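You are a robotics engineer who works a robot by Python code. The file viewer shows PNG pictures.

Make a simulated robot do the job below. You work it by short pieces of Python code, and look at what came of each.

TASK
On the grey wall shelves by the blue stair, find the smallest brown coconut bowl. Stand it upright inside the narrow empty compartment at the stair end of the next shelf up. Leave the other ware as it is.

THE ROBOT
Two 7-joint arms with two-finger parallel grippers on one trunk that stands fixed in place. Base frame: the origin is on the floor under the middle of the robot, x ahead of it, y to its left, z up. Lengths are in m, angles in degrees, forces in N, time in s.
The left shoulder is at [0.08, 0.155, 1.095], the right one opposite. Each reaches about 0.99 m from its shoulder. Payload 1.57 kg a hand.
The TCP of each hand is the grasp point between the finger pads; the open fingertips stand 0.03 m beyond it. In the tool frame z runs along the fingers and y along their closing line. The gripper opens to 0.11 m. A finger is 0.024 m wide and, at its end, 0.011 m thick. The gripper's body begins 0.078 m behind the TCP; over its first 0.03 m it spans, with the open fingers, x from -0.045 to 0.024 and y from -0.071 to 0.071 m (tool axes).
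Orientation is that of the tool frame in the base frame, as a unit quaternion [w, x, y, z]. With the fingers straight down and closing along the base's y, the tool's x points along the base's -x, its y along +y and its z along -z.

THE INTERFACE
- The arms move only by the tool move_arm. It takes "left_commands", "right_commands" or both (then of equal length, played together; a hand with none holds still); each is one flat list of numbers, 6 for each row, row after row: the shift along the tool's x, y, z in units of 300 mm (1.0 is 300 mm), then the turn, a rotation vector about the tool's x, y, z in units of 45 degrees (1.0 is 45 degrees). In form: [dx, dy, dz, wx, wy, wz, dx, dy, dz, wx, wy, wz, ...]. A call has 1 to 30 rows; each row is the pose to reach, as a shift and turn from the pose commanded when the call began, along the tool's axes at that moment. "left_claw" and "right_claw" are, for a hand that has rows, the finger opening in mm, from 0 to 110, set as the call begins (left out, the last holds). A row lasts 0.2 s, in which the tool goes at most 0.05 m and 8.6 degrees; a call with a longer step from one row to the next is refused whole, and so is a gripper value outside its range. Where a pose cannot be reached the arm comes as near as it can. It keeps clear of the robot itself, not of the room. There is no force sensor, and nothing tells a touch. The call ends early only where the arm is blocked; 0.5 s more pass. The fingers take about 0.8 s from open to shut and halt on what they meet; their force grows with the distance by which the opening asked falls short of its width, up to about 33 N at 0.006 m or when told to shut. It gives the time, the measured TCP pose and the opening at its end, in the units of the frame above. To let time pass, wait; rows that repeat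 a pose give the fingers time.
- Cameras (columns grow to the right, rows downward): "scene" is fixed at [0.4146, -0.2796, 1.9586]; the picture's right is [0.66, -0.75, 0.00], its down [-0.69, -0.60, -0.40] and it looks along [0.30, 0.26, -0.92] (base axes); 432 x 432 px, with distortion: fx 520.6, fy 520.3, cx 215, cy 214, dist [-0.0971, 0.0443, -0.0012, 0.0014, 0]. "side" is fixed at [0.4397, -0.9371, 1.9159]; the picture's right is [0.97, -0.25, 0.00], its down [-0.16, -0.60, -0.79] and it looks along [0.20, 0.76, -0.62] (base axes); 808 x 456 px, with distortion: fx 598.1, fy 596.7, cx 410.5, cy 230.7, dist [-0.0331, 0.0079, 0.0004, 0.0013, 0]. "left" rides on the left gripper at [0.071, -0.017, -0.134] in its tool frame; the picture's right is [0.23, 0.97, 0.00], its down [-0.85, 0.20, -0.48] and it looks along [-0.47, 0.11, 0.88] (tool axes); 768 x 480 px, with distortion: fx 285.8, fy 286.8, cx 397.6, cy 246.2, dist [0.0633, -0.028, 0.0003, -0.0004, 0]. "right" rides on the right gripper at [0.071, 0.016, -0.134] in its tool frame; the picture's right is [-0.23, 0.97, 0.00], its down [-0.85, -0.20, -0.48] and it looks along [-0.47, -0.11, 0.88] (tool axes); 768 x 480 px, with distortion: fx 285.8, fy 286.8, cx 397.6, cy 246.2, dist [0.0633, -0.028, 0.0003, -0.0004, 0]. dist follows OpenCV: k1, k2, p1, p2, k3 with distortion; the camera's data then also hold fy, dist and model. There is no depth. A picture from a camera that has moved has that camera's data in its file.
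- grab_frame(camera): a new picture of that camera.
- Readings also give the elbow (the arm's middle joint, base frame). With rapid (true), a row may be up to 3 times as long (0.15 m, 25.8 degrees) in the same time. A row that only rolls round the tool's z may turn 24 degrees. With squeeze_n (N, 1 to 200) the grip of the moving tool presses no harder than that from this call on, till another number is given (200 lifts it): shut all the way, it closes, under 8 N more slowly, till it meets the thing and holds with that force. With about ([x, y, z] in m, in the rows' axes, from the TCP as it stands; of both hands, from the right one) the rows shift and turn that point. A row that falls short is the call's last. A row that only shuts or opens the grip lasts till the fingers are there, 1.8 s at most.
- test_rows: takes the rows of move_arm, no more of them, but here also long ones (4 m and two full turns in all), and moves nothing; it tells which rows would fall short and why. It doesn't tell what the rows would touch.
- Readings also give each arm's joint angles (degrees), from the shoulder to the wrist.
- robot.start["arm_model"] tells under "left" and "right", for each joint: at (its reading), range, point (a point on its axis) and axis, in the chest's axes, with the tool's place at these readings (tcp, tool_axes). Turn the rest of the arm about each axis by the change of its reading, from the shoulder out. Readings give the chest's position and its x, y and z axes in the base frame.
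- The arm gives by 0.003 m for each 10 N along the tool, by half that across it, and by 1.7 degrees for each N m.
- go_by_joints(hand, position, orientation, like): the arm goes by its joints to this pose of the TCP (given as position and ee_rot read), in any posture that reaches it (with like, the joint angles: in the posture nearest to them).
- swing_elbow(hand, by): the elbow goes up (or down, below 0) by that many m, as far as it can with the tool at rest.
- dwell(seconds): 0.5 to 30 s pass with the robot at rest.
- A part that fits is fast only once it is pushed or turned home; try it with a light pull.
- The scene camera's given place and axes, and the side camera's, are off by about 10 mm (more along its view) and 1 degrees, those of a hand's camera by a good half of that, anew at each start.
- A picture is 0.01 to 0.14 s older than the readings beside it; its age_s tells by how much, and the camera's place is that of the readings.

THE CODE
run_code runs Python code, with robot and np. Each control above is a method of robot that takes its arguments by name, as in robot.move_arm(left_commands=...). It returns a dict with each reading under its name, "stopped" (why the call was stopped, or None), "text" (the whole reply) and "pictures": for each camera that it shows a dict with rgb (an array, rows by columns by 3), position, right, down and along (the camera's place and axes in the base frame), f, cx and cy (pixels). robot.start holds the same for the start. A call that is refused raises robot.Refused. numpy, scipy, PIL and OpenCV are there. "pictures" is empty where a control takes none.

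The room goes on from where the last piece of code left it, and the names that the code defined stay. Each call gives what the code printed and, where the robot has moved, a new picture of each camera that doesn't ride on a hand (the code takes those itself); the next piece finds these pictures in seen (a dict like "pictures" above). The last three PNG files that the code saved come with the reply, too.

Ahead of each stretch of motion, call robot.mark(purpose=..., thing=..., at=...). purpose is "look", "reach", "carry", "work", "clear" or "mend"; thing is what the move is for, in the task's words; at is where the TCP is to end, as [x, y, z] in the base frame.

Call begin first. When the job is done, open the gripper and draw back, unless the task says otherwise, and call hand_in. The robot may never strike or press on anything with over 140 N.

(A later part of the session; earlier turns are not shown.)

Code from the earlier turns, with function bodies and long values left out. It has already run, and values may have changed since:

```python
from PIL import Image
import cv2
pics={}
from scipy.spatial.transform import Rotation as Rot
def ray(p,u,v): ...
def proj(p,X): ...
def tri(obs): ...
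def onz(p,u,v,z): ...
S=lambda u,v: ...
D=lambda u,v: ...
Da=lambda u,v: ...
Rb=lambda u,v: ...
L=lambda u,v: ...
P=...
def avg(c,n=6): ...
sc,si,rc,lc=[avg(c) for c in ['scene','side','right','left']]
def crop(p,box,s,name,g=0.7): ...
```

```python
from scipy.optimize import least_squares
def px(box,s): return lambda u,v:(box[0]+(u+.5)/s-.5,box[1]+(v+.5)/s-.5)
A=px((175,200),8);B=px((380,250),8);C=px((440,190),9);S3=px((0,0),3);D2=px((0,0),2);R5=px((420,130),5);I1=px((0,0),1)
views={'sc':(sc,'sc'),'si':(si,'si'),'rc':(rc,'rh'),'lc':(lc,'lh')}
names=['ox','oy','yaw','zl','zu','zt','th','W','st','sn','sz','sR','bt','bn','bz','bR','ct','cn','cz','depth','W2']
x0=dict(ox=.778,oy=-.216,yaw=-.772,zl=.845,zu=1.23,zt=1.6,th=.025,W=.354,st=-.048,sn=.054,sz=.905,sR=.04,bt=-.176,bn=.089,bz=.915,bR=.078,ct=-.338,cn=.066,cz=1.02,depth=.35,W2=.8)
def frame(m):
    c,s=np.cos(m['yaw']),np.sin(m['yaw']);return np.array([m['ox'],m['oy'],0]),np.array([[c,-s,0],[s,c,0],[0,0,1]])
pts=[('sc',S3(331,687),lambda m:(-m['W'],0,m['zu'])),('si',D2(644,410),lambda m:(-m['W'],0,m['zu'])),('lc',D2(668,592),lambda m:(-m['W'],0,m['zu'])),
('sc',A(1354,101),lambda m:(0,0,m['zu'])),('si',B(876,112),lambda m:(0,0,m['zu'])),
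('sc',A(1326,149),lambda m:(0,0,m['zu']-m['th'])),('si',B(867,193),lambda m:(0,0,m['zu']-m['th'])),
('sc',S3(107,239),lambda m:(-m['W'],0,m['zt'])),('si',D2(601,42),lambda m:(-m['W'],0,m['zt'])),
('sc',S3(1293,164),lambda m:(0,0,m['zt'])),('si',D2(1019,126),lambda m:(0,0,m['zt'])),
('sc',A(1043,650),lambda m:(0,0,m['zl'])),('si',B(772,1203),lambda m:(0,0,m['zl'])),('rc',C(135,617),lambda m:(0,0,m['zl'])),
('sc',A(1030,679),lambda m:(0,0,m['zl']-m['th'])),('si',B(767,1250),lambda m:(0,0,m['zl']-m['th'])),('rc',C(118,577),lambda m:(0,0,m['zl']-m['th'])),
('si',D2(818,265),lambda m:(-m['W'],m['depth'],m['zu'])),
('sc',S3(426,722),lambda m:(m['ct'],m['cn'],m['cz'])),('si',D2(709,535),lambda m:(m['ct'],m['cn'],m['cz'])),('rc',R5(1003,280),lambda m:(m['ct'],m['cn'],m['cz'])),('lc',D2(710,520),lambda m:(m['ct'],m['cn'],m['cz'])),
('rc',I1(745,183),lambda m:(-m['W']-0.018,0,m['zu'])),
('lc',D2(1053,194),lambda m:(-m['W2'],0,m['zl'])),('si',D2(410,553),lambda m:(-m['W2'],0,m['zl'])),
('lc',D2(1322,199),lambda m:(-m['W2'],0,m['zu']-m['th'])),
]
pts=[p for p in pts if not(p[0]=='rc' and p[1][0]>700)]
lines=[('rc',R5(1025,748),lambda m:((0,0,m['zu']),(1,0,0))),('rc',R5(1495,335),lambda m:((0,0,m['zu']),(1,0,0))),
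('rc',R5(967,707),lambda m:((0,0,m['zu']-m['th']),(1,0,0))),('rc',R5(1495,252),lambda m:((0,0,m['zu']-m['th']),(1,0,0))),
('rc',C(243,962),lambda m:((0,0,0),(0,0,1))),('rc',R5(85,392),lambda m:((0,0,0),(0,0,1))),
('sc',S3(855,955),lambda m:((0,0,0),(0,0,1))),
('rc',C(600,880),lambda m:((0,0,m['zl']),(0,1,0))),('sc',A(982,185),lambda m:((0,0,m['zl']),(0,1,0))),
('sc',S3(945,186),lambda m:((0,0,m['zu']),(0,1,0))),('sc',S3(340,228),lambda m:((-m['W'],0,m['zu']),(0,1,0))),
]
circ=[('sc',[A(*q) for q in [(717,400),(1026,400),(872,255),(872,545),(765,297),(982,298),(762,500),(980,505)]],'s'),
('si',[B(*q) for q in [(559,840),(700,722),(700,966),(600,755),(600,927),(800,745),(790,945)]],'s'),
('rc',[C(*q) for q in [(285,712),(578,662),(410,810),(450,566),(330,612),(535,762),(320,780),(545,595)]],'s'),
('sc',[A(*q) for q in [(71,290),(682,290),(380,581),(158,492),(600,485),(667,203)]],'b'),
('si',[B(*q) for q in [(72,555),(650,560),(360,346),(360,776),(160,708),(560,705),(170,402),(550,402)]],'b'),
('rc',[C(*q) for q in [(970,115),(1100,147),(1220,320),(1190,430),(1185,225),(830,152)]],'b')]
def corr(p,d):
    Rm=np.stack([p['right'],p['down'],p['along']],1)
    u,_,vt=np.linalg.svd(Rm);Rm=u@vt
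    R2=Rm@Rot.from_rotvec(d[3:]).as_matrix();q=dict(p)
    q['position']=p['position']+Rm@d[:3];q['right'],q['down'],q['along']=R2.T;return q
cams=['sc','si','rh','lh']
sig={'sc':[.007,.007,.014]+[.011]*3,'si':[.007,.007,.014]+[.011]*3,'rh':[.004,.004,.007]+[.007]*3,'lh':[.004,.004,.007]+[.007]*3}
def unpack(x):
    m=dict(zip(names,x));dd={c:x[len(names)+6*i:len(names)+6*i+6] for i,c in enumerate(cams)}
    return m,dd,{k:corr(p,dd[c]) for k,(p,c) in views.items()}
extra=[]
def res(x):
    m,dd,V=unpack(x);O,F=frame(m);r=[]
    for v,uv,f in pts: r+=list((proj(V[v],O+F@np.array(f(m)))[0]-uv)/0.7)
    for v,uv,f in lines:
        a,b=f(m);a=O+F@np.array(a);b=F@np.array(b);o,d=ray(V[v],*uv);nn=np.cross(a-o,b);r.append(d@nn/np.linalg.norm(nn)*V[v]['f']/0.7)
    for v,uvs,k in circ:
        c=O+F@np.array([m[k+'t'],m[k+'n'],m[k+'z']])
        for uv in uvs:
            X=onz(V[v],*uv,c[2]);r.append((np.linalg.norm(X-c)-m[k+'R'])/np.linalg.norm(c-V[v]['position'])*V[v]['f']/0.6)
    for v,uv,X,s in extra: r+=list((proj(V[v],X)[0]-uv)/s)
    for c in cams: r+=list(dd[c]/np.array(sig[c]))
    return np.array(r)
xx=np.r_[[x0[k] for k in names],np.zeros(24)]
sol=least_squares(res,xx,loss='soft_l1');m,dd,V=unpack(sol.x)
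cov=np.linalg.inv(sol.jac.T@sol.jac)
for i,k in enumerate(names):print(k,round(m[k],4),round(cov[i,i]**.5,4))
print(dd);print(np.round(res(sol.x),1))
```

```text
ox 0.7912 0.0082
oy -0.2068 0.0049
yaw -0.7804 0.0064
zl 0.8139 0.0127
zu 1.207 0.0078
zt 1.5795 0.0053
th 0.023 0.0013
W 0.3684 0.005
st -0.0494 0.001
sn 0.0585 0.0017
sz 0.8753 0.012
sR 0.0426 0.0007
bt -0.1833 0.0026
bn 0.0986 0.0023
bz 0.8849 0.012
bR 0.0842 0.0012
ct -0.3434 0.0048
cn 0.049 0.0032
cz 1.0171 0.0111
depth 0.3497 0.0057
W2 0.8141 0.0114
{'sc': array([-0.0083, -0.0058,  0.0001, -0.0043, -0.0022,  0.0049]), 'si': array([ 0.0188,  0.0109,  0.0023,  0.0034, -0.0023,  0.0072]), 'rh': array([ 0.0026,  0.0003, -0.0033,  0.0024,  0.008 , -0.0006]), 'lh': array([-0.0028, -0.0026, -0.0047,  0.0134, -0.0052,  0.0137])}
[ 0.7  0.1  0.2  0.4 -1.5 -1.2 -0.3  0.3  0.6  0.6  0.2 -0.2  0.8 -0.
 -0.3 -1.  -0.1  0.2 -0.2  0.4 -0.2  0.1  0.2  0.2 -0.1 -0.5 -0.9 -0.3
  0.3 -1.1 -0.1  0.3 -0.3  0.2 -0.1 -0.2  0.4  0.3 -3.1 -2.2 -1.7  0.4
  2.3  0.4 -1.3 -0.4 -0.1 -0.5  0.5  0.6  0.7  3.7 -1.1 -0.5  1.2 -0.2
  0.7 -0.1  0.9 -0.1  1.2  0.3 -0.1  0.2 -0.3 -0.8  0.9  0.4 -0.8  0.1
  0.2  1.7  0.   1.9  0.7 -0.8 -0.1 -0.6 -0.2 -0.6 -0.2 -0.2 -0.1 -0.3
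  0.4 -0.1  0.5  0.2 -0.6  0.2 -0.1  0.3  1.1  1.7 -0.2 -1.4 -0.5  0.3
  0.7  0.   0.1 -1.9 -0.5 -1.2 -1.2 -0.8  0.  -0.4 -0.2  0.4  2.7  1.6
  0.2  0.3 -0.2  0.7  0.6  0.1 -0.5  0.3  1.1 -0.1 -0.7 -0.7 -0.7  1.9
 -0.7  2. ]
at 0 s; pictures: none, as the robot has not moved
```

```python
AM=robot.start['arm_model']['right'];CH=np.array(robot.start['chest position']);CA=np.array(robot.start['chest axes']).T
q0=np.array(AM['at']);JP=np.array(AM['point']);JA=np.array(AM['axis']);JA/=np.linalg.norm(JA,axis=1)[:,None];RG=np.array(AM['range'])
def fk(q):
    R=np.eye(3);t=np.zeros(3);Ps=[];As=[]
    for i in range(7):
        Ps.append(R@JP[i]+t);As.append(R@JA[i])
        Ri=Rot.from_rotvec(JA[i]*np.radians(q[i]-q0[i])).as_matrix()
        t=R@(JP[i]-Ri@JP[i])+t;R=R@Ri
    p=R@np.array(AM['tcp'])+t;Rt=R@np.array(AM['tool_axes']).T
    return CH+CA@p,CA@Rt,CH+np.array(Ps)@CA.T,np.array(As)@CA.T
def ik(p,R,qs,ez=None):
    def f(q):
        a,b,Ps,_=fk(q);r=np.r_[(a-p)*1000,Rot.from_matrix(b@R.T).as_rotvec()*300,(q-qs)*0.002]
        return r if ez is None else np.r_[r,(Ps[3][2]-ez)*100]
    s=least_squares(f,np.clip(qs,RG[:,0]+1,RG[:,1]-1),bounds=(RG[:,0],RG[:,1]));return s.x,np.linalg.norm(s.fun[:6])
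O,F=frame(m)
toB=lambda s:O+F@np.array(s,float)
toS=lambda X:(np.array(X)-O)@F
def ori(phi,th,psi):
    # shelf frame; phi: heading off the inward normal toward the end wall, th: lean about the closing axis, psi: lean of the closing axis
    ph=np.radians(phi);a=np.array([np.sin(ph),np.cos(ph),0]);y=np.array([-np.cos(ph),np.sin(ph),0]);z=np.array([0,0,-1.])
    R=np.stack([np.cross(y,z),y,z],1)
    R=R@Rot.from_euler('x',-psi,degrees=True).as_matrix()@Rot.from_euler('y',-th,degrees=True).as_matrix()
    return F@R
def boxpts(lo,hi,st=0.006):
    g=[np.linspace(l,h,max(2,int((h-l)/st)+1)) for l,h in zip(lo,hi)];G=np.stack(np.meshgrid(*g,indexing='ij'),-1).reshape(-1,3)
    k=((G==np.array(lo))|(G==np.array(hi))).any(1);return G[k]
def handpts(w):
    d={}
    for s,n in((1,'frear'),(-1,'ffront')):
        a=np.r_[boxpts((-.012,w/2,.008),(.012,w/2+.011,.03),.004),boxpts((-.012,w/2,-.078),(.012,w/2+.016,.008),.004)];a[:,1]*=s;d[n]=a
    d['body']=np.r_[boxpts((-.045,-.071,-.108),(.024,.071,-.078),.012),boxpts((-.05,-.062,-.165),(.03,.062,-.108),.012)]
    d['cam']=boxpts((.03,-.005,-.18),(.10,.04,-.12),.012)
    return d
def sdbox(P,lo,hi):
    c=(np.array(lo)+hi)/2;h=(np.array(hi)-lo)/2;d=np.abs(P-c)-h;return np.linalg.norm(np.maximum(d,0),axis=1)+np.minimum(d.max(1),0)
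def sdcyl(P,t,n,z0,z1,R):
    d=np.stack([np.hypot(P[:,0]-t,P[:,1]-n)-R,np.abs(P[:,2]-(z0+z1)/2)-(z1-z0)/2],1);return np.linalg.norm(np.maximum(d,0),axis=1)+np.minimum(d.max(1),0)
def sdbowl(P,t,n,zr,R,b):
    r=np.hypot(P[:,0]-t,P[:,1]-n);dz=P[:,2]-zr
    up=np.hypot(np.maximum(r-R,0),dz)
    k0=np.hypot(r/R,dz/b);k1=np.hypot(r/R**2,dz/b**2)+1e-9
    return np.where(dz>0,up,k0*(k0-1)/k1)
def env(P,small=True):
    d={'wall':sdbox(P,(0,0,0),(.03,.4,2.2)),'low':sdbox(P,(-2,0,m['zl']-m['th']),(0,.4,m['zl'])),'up':sdbox(P,(-2,0,m['zu']-m['th']),(0,.4,m['zu'])),
    'top':sdbox(P,(-2,0,m['zt']),(0,.4,m['zt']+.025)),'div':sdbox(P,(-m['W']-.02,0,m['zu']),(-m['W'],.4,m['zt'])),
    'big':sdbowl(P,m['bt'],m['bn'],m['bz'],m['bR'],.08),'cup':sdcyl(P,m['ct'],m['cn'],m['zl'],m['cz'],.043),'med':sdcyl(P,-.085,.25,m['zl'],m['zl']+.12,.075)}
    if small:d['small']=sdbowl(P,m['st'],m['sn'],m['sz'],m['sR'],.068)
    return d
def clear(p,R,w,q=None,small=True):
    out={}
    parts={k:(p+v@R.T,0) for k,v in handpts(w).items()}
    parts['flange']=(p+np.outer(np.linspace(-.17,-.243,6),R[:,2]),.042)
    if q is not None:
        _,_,Ps,As=fk(q)
        parts['wrist']=(Ps[5]+np.outer(np.linspace(-.04,.04,5),As[5]),.047)
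        parts['fore']=(Ps[5]+np.outer(np.linspace(0,1,25),Ps[4]-Ps[5]),.047)
        parts['elbow']=(Ps[3]+np.outer(np.linspace(0,1,8),Ps[4]-Ps[3]),.075)
    for k,(P,r) in parts.items():
        for e,d in env(toS(P),small).items(): out[k+'/'+e]=float(d.min()-r)
    return out
def show(c,n=7): return ' '.join(f'{k}:{v*1000:.0f}' for k,v in sorted(c.items(),key=lambda x:x[1])[:n])
def grasp(phi,th,psi,beyond=.016):
    R=ori(phi,th,psi);G=toB((m['st'],m['sn'],m['sz']-m['sR']*np.tan(np.radians(psi))*0.95))
    return G-(0.03-beyond)*R[:,2],R
print('med base',toS(onz(V['si'],*B(815,500),m['zl']+.01)))
for phi,th,psi in [(75,30,0),(75,30,10),(75,25,15),(75,30,15),(70,25,20),(80,25,20),(65,25,15),(70,35,15)]:
    p,R=grasp(phi,th,psi);q,e=ik(p,R,q0)
    print(phi,th,psi,'z',F.T@R[:,2],'q',q.round(0),'elb',fk(q)[2][3].round(2),round(e,2));print('   ',show(clear(p,R,.105,q),9))
    p2=p-.05*R[:,2];q2,e=ik(p2,R,q);print('   ',show(clear(p2,R,.105,q2),6))
```

```text
med base [-0.0975  0.239   0.8239]
75 30 0 z [ 0.483   0.1294 -0.866 ] q [-28.  58. -33.  81.  -3.  24.  44.] elb [ 0.4  -0.04  1.3 ] 0.0
    fore/up:-18 frear/small:10 ffront/small:10 frear/big:13 ffront/wall:15 elbow/up:18 elbow/div:21 wrist/up:25 body/wall:40
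    fore/up:-36 wrist/up:-18 flange/up:1 frear/big:16 elbow/div:23 frear/small:29
75 30 10 z [ 0.444   0.2747 -0.8529] q [-23.  55. -29.  87.  11.  13.  31.] elb [ 0.4  -0.07  1.31] 0.0
    frear/small:10 ffront/small:10 fore/up:11 ffront/wall:16 frear/big:16 ffront/low:24 body/wall:40 frear/low:44 elbow/up:44
    fore/up:3 wrist/up:10 flange/up:18 frear/big:19 ffront/small:20 frear/small:28
75 25 15 z [ 0.3475  0.336  -0.8754] q [-14.  52. -18.  86.  11.  15.  27.] elb [ 0.41 -0.12  1.31] 0.0
    frear/small:9 ffront/small:11 ffront/low:15 ffront/wall:17 frear/big:19 fore/up:27 body/wall:31 frear/low:45 wrist/up:46
    wrist/up:4 fore/up:18 ffront/small:19 frear/big:23 flange/up:26 frear/small:29
75 30 15 z [ 0.425   0.3459 -0.8365] q [-18.  53. -23.  90.  16.   8.  25.] elb [ 0.4  -0.1   1.32] 0.0
    frear/small:9 ffront/small:11 ffront/low:15 ffront/wall:16 frear/big:17 fore/up:30 body/wall:40 frear/low:45 frear/wall:45
    wrist/up:17 ffront/small:19 frear/big:20 fore/up:25 frear/small:27 flange/up:37
70 25 20 z [ 0.2911  0.4358 -0.8517] q [-3. 50. -6. 88. 13. 11. 15.] elb [ 0.41 -0.17  1.31] 0.0
    ffront/low:7 frear/small:8 ffront/small:11 ffront/wall:13 frear/big:15 body/wall:25 frear/low:46 frear/wall:51 wrist/up:51
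    ffront/small:19 wrist/up:21 frear/big:22 frear/small:28 ffront/wall:30 body/wall:46
80 25 20 z [ 0.3624  0.3787 -0.8517] q [-13.  52. -17.  89.  18.  10.  26.] elb [ 0.4  -0.13  1.32] 0.0
    ffront/low:7 frear/small:8 ffront/small:11 ffront/wall:22 frear/big:23 body/wall:37 fore/up:40 frear/wall:41 frear/low:46
    wrist/up:15 ffront/small:19 frear/big:25 frear/small:28 fore/up:35 ffront/wall:42
65 25 15 z [ 0.2839  0.3912 -0.8754] q [-6. 51. -9. 86.  8. 15. 16.] elb [ 0.41 -0.16  1.31] 0.0
    ffront/wall:8 frear/small:9 frear/big:9 ffront/small:11 ffront/low:15 body/wall:18 fore/up:42 wrist/up:43 frear/low:45
    wrist/up:8 ffront/small:19 frear/big:20 ffront/wall:24 frear/small:29 fore/up:33
70 35 15 z [ 0.4665  0.3954 -0.7912] q [-17.  52. -20.  94.  19.  -0.  17.] elb [ 0.4  -0.11  1.32] 0.0
    frear/small:9 ffront/small:11 frear/big:11 ffront/wall:11 ffront/low:15 cam/big:36 body/wall:42 fore/up:43 body/big:44
    frear/big:15 ffront/small:19 frear/small:26 wrist/up:32 ffront/wall:36 fore/up:44
at 0 s; pictures: none, as the robot has not moved
```

```python
from PIL import ImageDraw
def tool(r,h='right'):
    q=r[h+'_ee_rot'];return np.array(r[h+'_position']),Rot.from_quat([q[1],q[2],q[3],q[0]]).as_matrix()
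p0,R0=tool(robot.start)
def overlay(p,box,s,name,sets,g=0.7):
    im=crop(p,box,s,name,g);d=ImageDraw.Draw(im)
    for cam,X,col in sets:
        for u,v in proj(cam,X):
            u=(u-box[0]+.5)*s-.5;v=(v-box[1]+.5)*s-.5;d.ellipse((u-2,v-2,u+2,v+2),fill=col)
    im.save(name)
tip=np.array([[x,y,.03] for x in(-.012,.012) for y in(-.055,-.066)])@R0.T+p0
_,_,Ps,As=fk(q0)
ax=Ps[5]+np.outer(np.linspace(-.07,0,8),As[5])
overlay(si,(190,50,330,330),5,'a.png',[(si,tip,'red'),(V['si'],tip,'lime'),(si,ax,'red'),(V['si'],ax,'lime')])
tip2=np.array([[x,y,.03] for x in(-.012,.012) for y in(-.055,-.066,.055,.066)])@R0.T+p0
overlay(rc,(260,160,540,320),5,'b.png',[(rc,tip2,'red'),(V['rc'],tip2,'lime')])
```

```text
at 0 s; pictures: a.png, b.png
```

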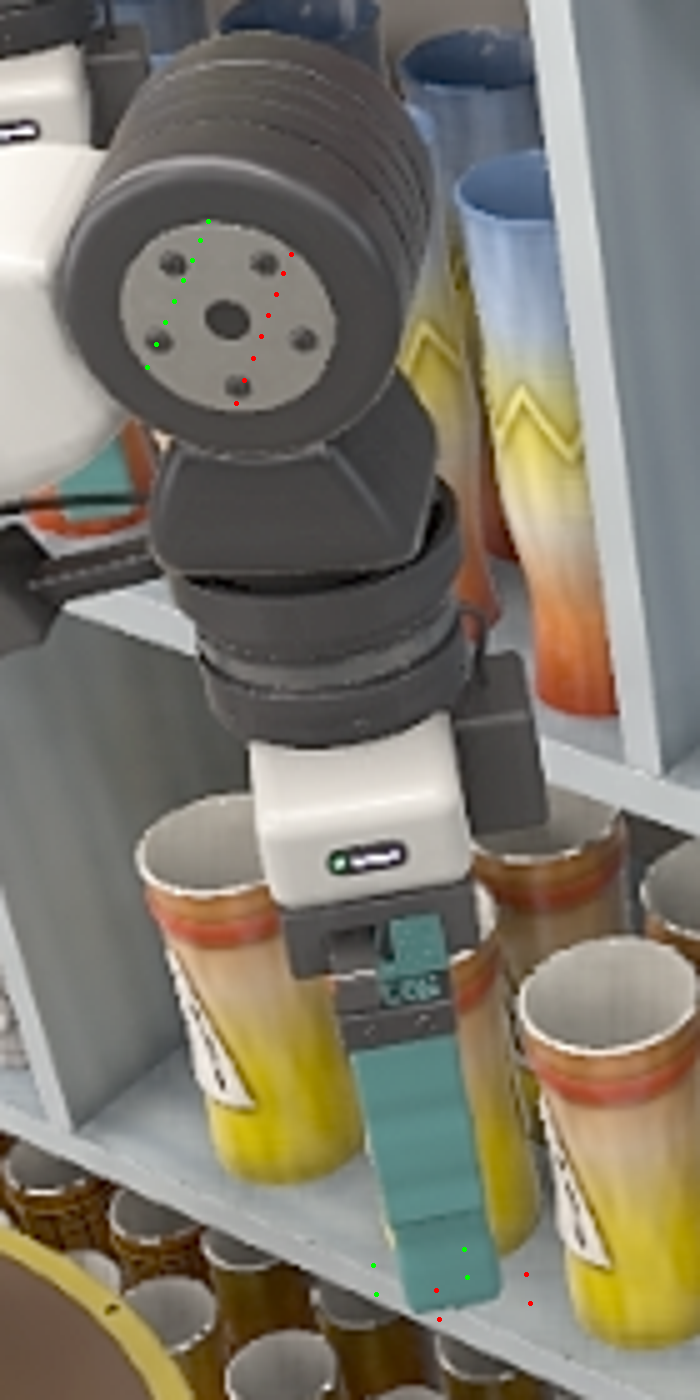

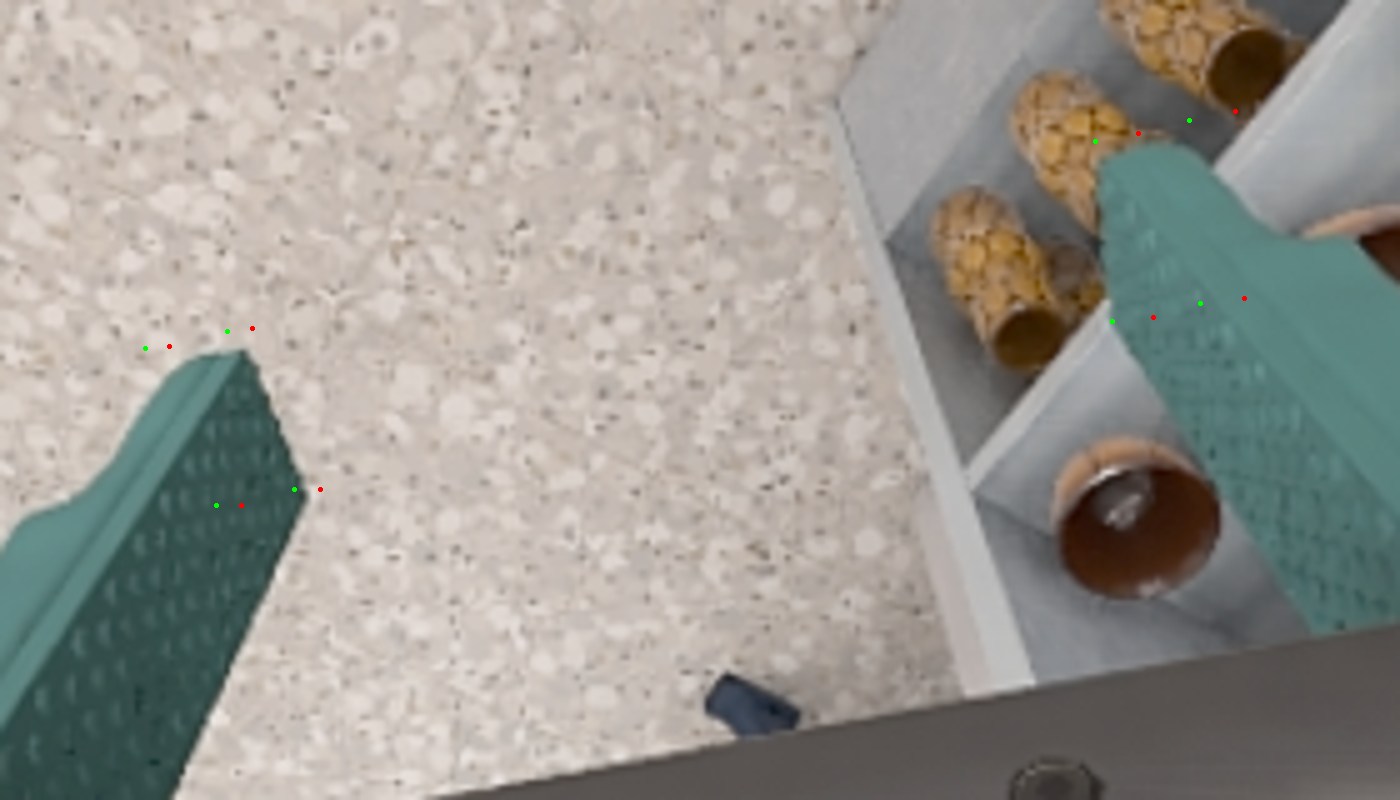

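```python
E=px((190,50),5);G5=px((260,160),5)
T0=lambda *a:p0+R0@np.array(a)
extra=[('si',E(455,1305),T0(0,-.066,.03),1.0),
('rc',G5(245,350),T0(.012,-.055,.03),1.5),('rc',G5(307,497),T0(-.012,-.055,.03),1.5),('rc',G5(1100,163),T0(.012,.055,.03),1.5),('rc',G5(1110,320),T0(-.012,.055,.03),1.5)]
pts+= [('rc',G5(838,100),lambda m:(0,0,0)),('sc',S3(815,1027),lambda m:(0,0,0))]
sol=least_squares(res,sol.x,loss='soft_l1');m,dd,V=unpack(sol.x);O,F=frame(m)
cov=np.linalg.inv(sol.jac.T@sol.jac)
print({k:(round(m[k],4),round(cov[i,i]**.5,4)) for i,k in enumerate(names)})
print(dd);print(np.round(res(sol.x),1))
print('start',toS(p0))
def camat(p,R,base=None):
    b=V['rc'] if base is None else base
    q=dict(b);M=R@R0.T;q['position']=p+M@(b['position']-p0)
    for k in('right','down','along'):q[k]=M@b[k]
    return q
pg,Rg=grasp(78,30,15);print('grasp',pg,toS(pg))
for ang,off in [((75,32,30),.11),((75,30,35),.12),((72,30,40),.12)]:
    R=ori(*ang);p=toB((m['st'],m['sn'],m['sz']))-off*R[:,2];q,e=ik(p,R,q0)
    print(ang,toS(p),q.round(0),show(clear(p,R,.11,q)),proj(camat(p,R),[toB((m['st'],m['sn'],m['sz'])),toB((-.04,.2,m['zl']))]).round(0))
```

```text
{'ox': (np.float64(0.7817), np.float64(0.0033)), 'oy': (np.float64(-0.2071), np.float64(0.0032)), 'yaw': (np.float64(-0.7843), np.float64(0.0059)), 'zl': (np.float64(0.821), np.float64(0.0045)), 'zu': (np.float64(1.212), np.float64(0.0028)), 'zt': (np.float64(1.5818), np.float64(0.003)), 'th': (np.float64(0.0229), np.float64(0.0013)), 'W': (np.float64(0.3648), np.float64(0.003)), 'st': (np.float64(-0.0489), np.float64(0.0008)), 'sn': (np.float64(0.0583), np.float64(0.0015)), 'sz': (np.float64(0.8818), np.float64(0.0045)), 'sR': (np.float64(0.0422), np.float64(0.0005)), 'bt': (np.float64(-0.1819), np.float64(0.0014)), 'bn': (np.float64(0.098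), np.float64(0.002)), 'bz': (np.float64(0.8913), np.float64(0.0049)), 'bR': (np.float64(0.0835), np.float64(0.0008)), 'ct': (np.float64(-0.3404), np.float64(0.0027)), 'cn': (np.float64(0.0487), np.float64(0.0031)), 'cz': (np.float64(1.0232), np.float64(0.0063)), 'depth': (np.float64(0.346), np.float64(0.0047)), 'W2': (np.float64(0.8073), np.float64(0.0061))}
{'sc': array([-0.013 , -0.0023, -0.0001, -0.0049, -0.0016,  0.0085]), 'si': array([0.007 , 0.0057, 0.0064, 0.0008, 0.0014, 0.0105]), 'rh': array([ 0.0017, -0.0002, -0.0074,  0.0071,  0.0077, -0.0011]), 'lh': array([-0.0032, -0.0047, -0.0087,  0.0141, -0.0064,  0.0169])}
[ 1.1  0.1  0.4  0.5 -1.7 -1.1 -0.3  0.4  0.6  0.7  0.2 -0.1  0.9  0.1
 -0.4 -1.  -0.2  0.2 -0.4  0.2 -0.2  0.3  0.3  0.4 -0.  -0.5 -0.9 -0.4
  0.4 -0.9 -0.1  0.2 -0.2  0.2 -0.3 -0.4  0.6  0.3 -3.  -2.1 -1.1  0.3
  2.4  0.2 -1.6 -0.3 -0.1 -0.4  0.5  0.5 -1.3 -0.4 -0.8 -0.7  0.8  3.8
 -1.  -0.5  1.5 -0.3  0.6 -0.4  0.8 -0.1  0.8  0.4 -0.1  0.3 -0.4 -0.6
  1.   0.3 -0.9  0.1  0.2  1.6  0.1  1.9  0.7 -0.9 -0.  -0.7 -0.3 -0.7
 -0.1 -0.4 -0.  -0.4  0.5 -0.1  0.4  0.2 -0.7  0.2 -0.   0.4  1.   1.6
 -0.2 -1.4 -0.5  0.2  0.7 -0.  -0.1 -2.1 -0.5 -1.2 -0.3 -0.6  0.1 -0.9
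  0.4  0.2 -0.9 -0.5 -0.   1.9 -1.9 -0.3 -0.  -0.4 -0.1  0.8  1.   0.8
  0.5  0.1  0.1  1.   0.4 -0.  -1.1  1.   1.1 -0.2 -0.8 -1.2 -1.2  2.
 -0.9  2.4]
start [-0.1946 -0.3154  1.3746]
grasp [ 0.7806 -0.1301  0.8828] [-0.0551  0.0537  0.8828]
(75, 32, 30) [-0.0932 -0.0019  0.9626] [  4.  32.   4. 113.  16.  -8.  17.] ffront/small:58 wrist/up:61 ffront/wall:66 body/up:66 frear/big:71 frear/small:82 frear/wall:83 [[395. 190.]
 [461. 123.]]
(75, 30, 35) [-0.0915 -0.0148  0.9669] [ 19.  32.  19. 115.  10.  -8.  19.] ffront/small:66 ffront/wall:71 frear/wall:82 frear/big:82 body/up:84 ffront/big:89 wrist/up:89 [[395. 187.]
 [450. 124.]]
(72, 30, 40) [-0.0854 -0.0238  0.9614] [-22.  38. -39. 115. 116.  37. -73.] ffront/small:65 ffront/wall:68 frear/wall:78 frear/big:83 body/wall:89 ffront/low:89 frear/small:91 [[395. 187.]
 [439. 129.]]
at 0 s; pictures: none, as the robot has not moved
```

```python
from scipy.spatial.transform import Slerp
from scipy.special import comb
cmd=[p0.copy(),R0.copy()]
def rows(poses):
    p,R=cmd;o=[]
    for a,b in poses:o+=list(R.T@(a-p)/.3)+list(Rot.from_matrix(R.T@b).as_rotvec()/(np.pi/4))
    return [float(v) for v in o]
def bez(ps,Rs,n,ease=True):
    out=[];base=Rs[0];rv=np.array([Rot.from_matrix(base.T@r).as_rotvec() for r in Rs]);ps=np.array(ps);k=len(ps)-1
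    for i in range(1,n+1):
        s=i/n
        if ease:s=0.4*s+0.6*(3*s*s-2*s**3)
        w=np.array([comb(k,j)*s**j*(1-s)**(k-j) for j in range(k+1)])
        out.append((w@ps,base@Rot.from_rotvec(w@rv).as_matrix()))
    return out
def check(poses,w,q,small=True,n=4):
    pp,RR=cmd
    for p,R in poses:
        q,e=ik(p,R,q);print(toS(p).round(3),'%.0fmm %.1fdeg'%(np.linalg.norm(p-pp)*1000,np.degrees(Rot.from_matrix(RR.T@R).magnitude())),q.round(0),show(clear(p,R,w,q,small),n));pp,RR=p,R
def go(poses,**k):
    global last
    r=robot.move_arm(right_commands=rows(poses),**k);last=r
    cmd[0],cmd[1]=poses[-1][0].copy(),poses[-1][1].copy()
    p,R=tool(r);print(r['text']);print('stopped',r['stopped'],'err mm',((p-cmd[0])*1000).round(1),'deg',np.degrees(Rot.from_matrix(cmd[1].T@R).as_rotvec()).round(2));return r
R1=ori(75,32,30);p1=toB((m['st'],m['sn'],m['sz']))-.11*R1[:,2]
path=bez([p0,toB((-.13,-.19,1.03)),p1],[R0,ori(60,25,30),R1],17)
check(path,.11,q0)
print(robot.test_rows(right_commands=rows(path))['text'])
```

```text
[-0.191 -0.308  1.355] 22mm 2.6deg [  8.  -3.  -2.  78.  -7. 102. -11.] wrist/top:237 body/top:243 fore/top:271 flange/top:275
[-0.186 -0.298  1.328] 29mm 3.4deg [ 8. -3. -3. 83. -5. 95. -9.] wrist/top:240 body/top:248 frear/up:255 fore/top:273
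[-0.18  -0.284  1.296] 35mm 4.1deg [ 9. -4. -4. 90. -2. 87. -8.] frear/up:231 wrist/top:244 body/top:256 frear/div:267
[-0.172 -0.269  1.261] 39mm 4.5deg [10. -4. -4. 96.  1. 78. -7.] frear/up:206 body/up:249 wrist/top:251 frear/div:259
[-0.165 -0.251  1.224] 42mm 4.8deg [ 10.  -4.  -5. 102.   4.  69.  -7.] frear/up:184 body/up:222 frear/div:249 body/wall:259
[-0.157 -0.231  1.186] 43mm 4.9deg [ 10.  -2.  -5. 107.   8.  59.  -7.] frear/up:162 body/up:195 frear/div:239 body/wall:242
[-0.149 -0.209  1.15 ] 43mm 4.8deg [ 10.   0.  -5. 112.  12.  49.  -8.] frear/up:145 body/up:170 frear/wall:219 body/wall:225
[-0.141 -0.186  1.115] 42mm 4.6deg [ 10.   3.  -5. 116.  18.  40. -10.] frear/up:131 body/up:148 frear/wall:195 body/wall:207
[-0.133 -0.162  1.084] 40mm 4.4deg [ 11.   7.  -4. 118.  24.  31. -13.] frear/up:124 body/up:129 frear/wall:171 body/wall:188
[-0.126 -0.138  1.056] 38mm 4.0deg [ 12.  11.  -0. 120.  32.  23. -17.] body/up:112 frear/up:118 frear/wall:150 body/wall:170
[-0.119 -0.113  1.032] 35mm 3.6deg [ 15.  15.   5. 121.  39.  15. -22.] body/up:100 frear/up:112 frear/wall:131 body/wall:152
[-0.113 -0.09   1.012] 32mm 3.2deg [ 19.  19.  12. 120.  44.   8. -24.] body/up:93 frear/up:107 frear/wall:115 frear/big:129
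[-0.107 -0.067  0.995] 28mm 2.8deg [ 22.  24.  18. 119.  45.   1. -23.] body/up:87 frear/wall:104 frear/up:108 frear/big:108
[-0.102 -0.046  0.983] 25mm 2.4deg [ 22.  27.  20. 118.  45.  -4. -22.] body/up:84 frear/big:93 frear/wall:97 ffront/wall:100
[-0.098 -0.028  0.973] 21mm 2.0deg [ 20.  30.  21. 116.  46.  -8. -21.] body/up:78 frear/big:82 ffront/wall:85 wrist/up:86
[-0.095 -0.013  0.967] 17mm 1.6deg [ 18.  32.  20. 114.  48. -10. -20.] ffront/small:70 wrist/up:70 body/up:71 ffront/wall:74
[-0.093 -0.002  0.963] 12mm 1.2deg [ 16.  34.  19. 113.  49. -12. -20.] ffront/small:58 wrist/up:59 ffront/wall:66 body/up:66
every row is in reach
at 0 s; pictures: scene, side
```

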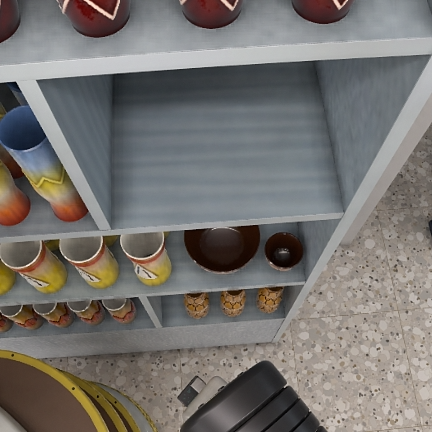

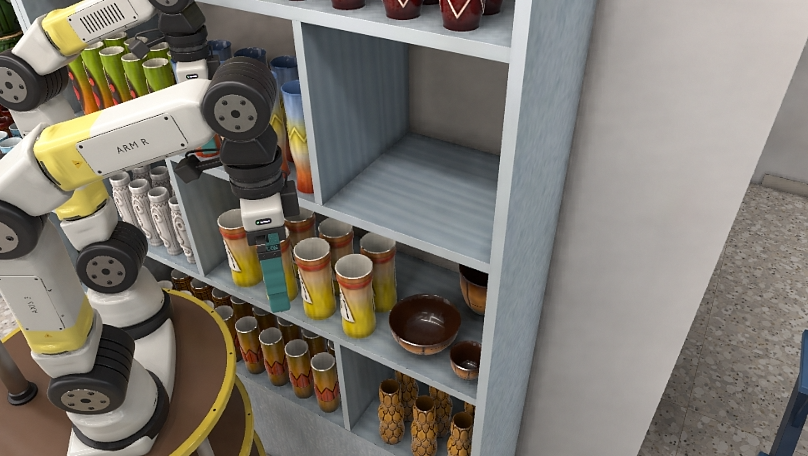

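```python
robot.mark(purpose='reach',thing='smallest brown coconut bowl',at=[float(v) for v in p1])
r=go(path,right_claw=106)
h1=avg('right');pm1,Rm1=tool(r)
crop(h1,(0,0,768,480),2,'a.png',0.8)
q=np.array(r['right_joint angles']);print(show(clear(pm1,Rm1,.106,q)))
```

```text
t: 4.5
left_position: [0.3378, 0.1063, 1.3977]
left_ee_rot: [0.0, 0.0, 1.0, -0.001]
left_gripper_width: 0.11
left_joint angles: [-5.2, -11.0, 16.9, 83.2, -5.7, 110.6, 19.9]
left_elbow: [0.0399, 0.2113, 1.4837]
right_position: [0.714, -0.1431, 0.9634]
right_ee_rot: [0.321, 0.307, 0.88, 0.17]
right_gripper_width: 0.1062
right_joint angles: [19.2, 33.8, 23.7, 113.7, 53.3, -13.7, -26.2]
right_elbow: [0.3191, -0.2702, 1.387]
right joints allow a turn about the tool's z of: [270.0, -290.0]
chest position: [0.0828, 0.0007, 1.0942]
chest axes: [[1.0, 0.0, -0.0026], [0.0, 1.0, 0.0002], [0.0026, -0.0002, 1.0]]
stopped None err mm [-0.4 -0.5  0.8] deg [ 0.14  0.08 -0.27]
ffront/small:58 wrist/up:62 body/up:66 ffront/wall:66 frear/big:71 frear/small:81 frear/wall:82
at 4 s; pictures: scene, side, a.png
```

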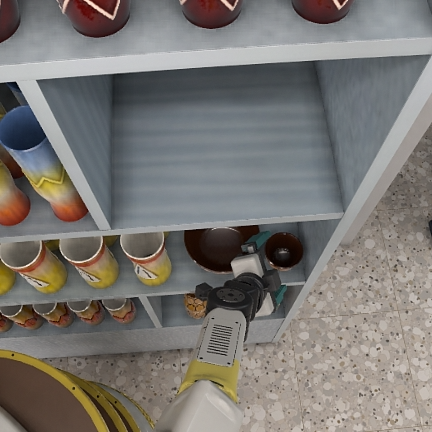

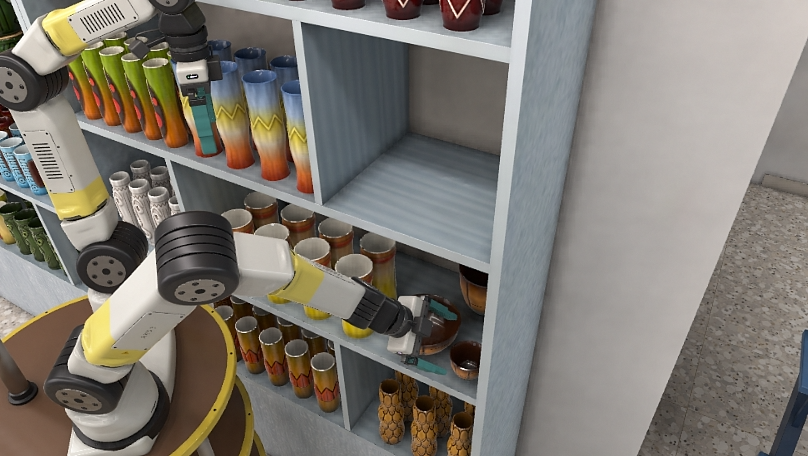

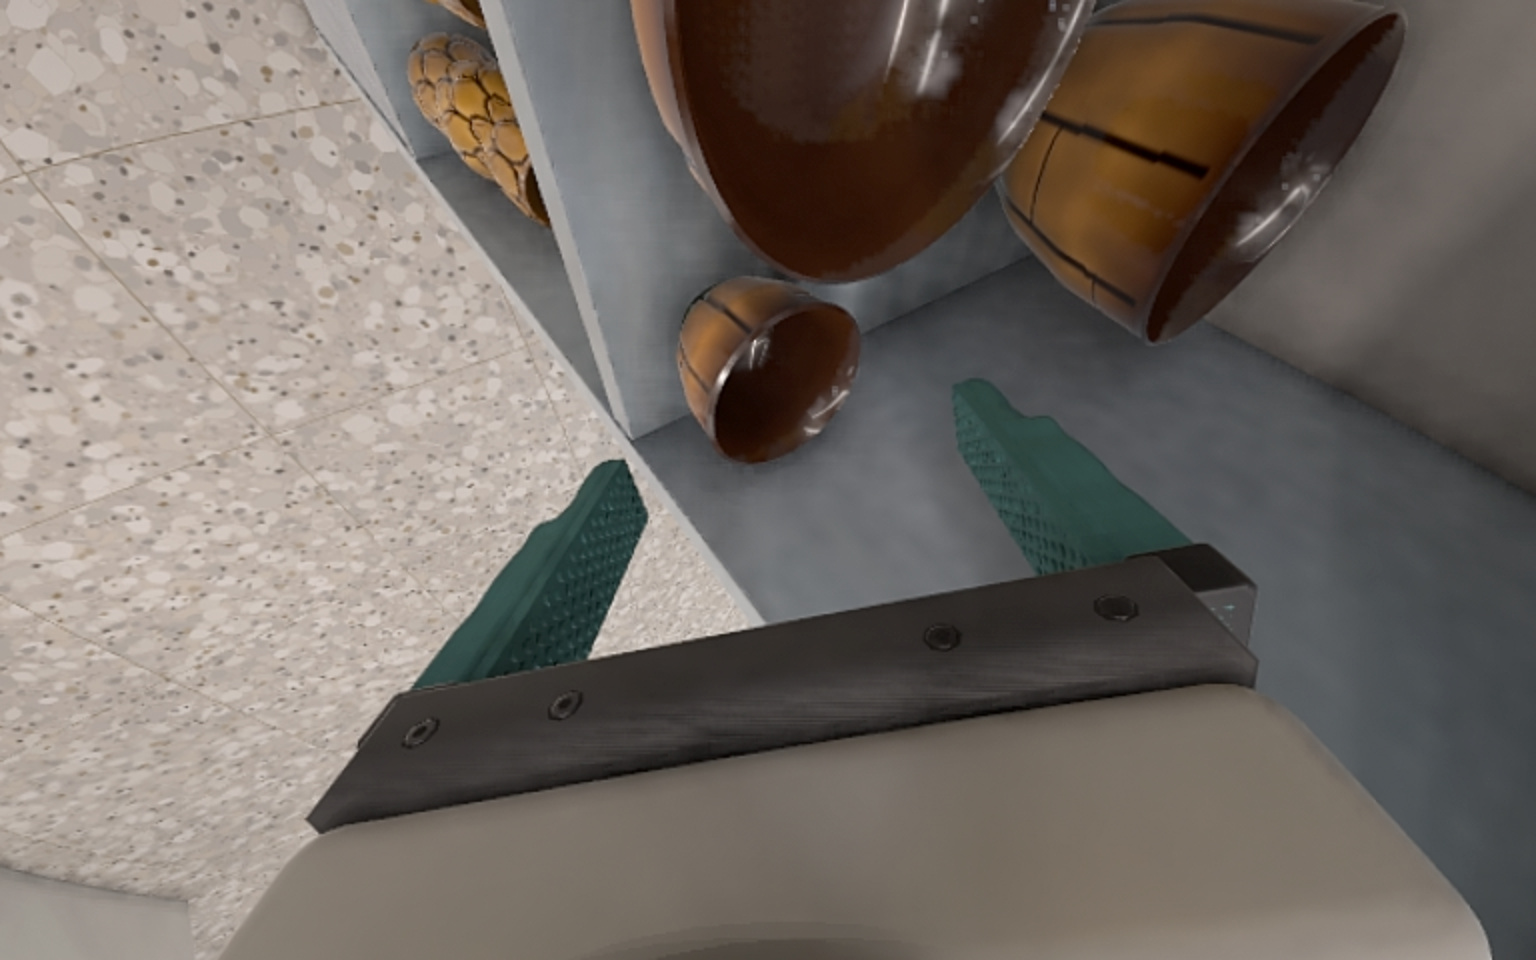

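```python
sc1,si1=avg('scene'),avg('side')
views['h1']=(h1,'rh');views['sc1']=(sc1,'sc');views['si1']=(si1,'si')
m,dd,V=unpack(sol.x)
def ring(t,n,z,R,k=36): a=np.linspace(0,2*np.pi,k,endpoint=False);return np.array([toB((t+R*np.cos(x),n+R*np.sin(x),z)) for x in a])
def tips(p,R,w):return np.array([[x,y,.03] for x in(-.012,.012) for y in(-w/2,w/2,-w/2-.011,w/2+.011)])@R.T+p
def model():return np.r_[ring(m['st'],m['sn'],m['sz'],m['sR']),ring(m['bt'],m['bn'],m['bz'],m['bR']),[toB((0,n,m['zl'])) for n in np.arange(0,.3,.02)],[toB((-n,0,m['zl'])) for n in np.arange(0,.3,.02)],[toB((0,0,m['zl']+n)) for n in np.arange(-.2,.2,.02)]]
overlay(h1,(290,110,500,270),7,'a.png',[(V['h1'],np.r_[model(),tips(pm1,Rm1,.1062)],'lime')])
overlay(sc1,(220,215,320,325),10,'b.png',[(V['sc1'],tips(pm1,Rm1,.1062),'red')])
overlay(si1,(380,280,500,400),10,'c.png',[(V['si1'],tips(pm1,Rm1,.1062),'red')])
```

```text
at 4 s; pictures: a.png, b.png, c.png
```

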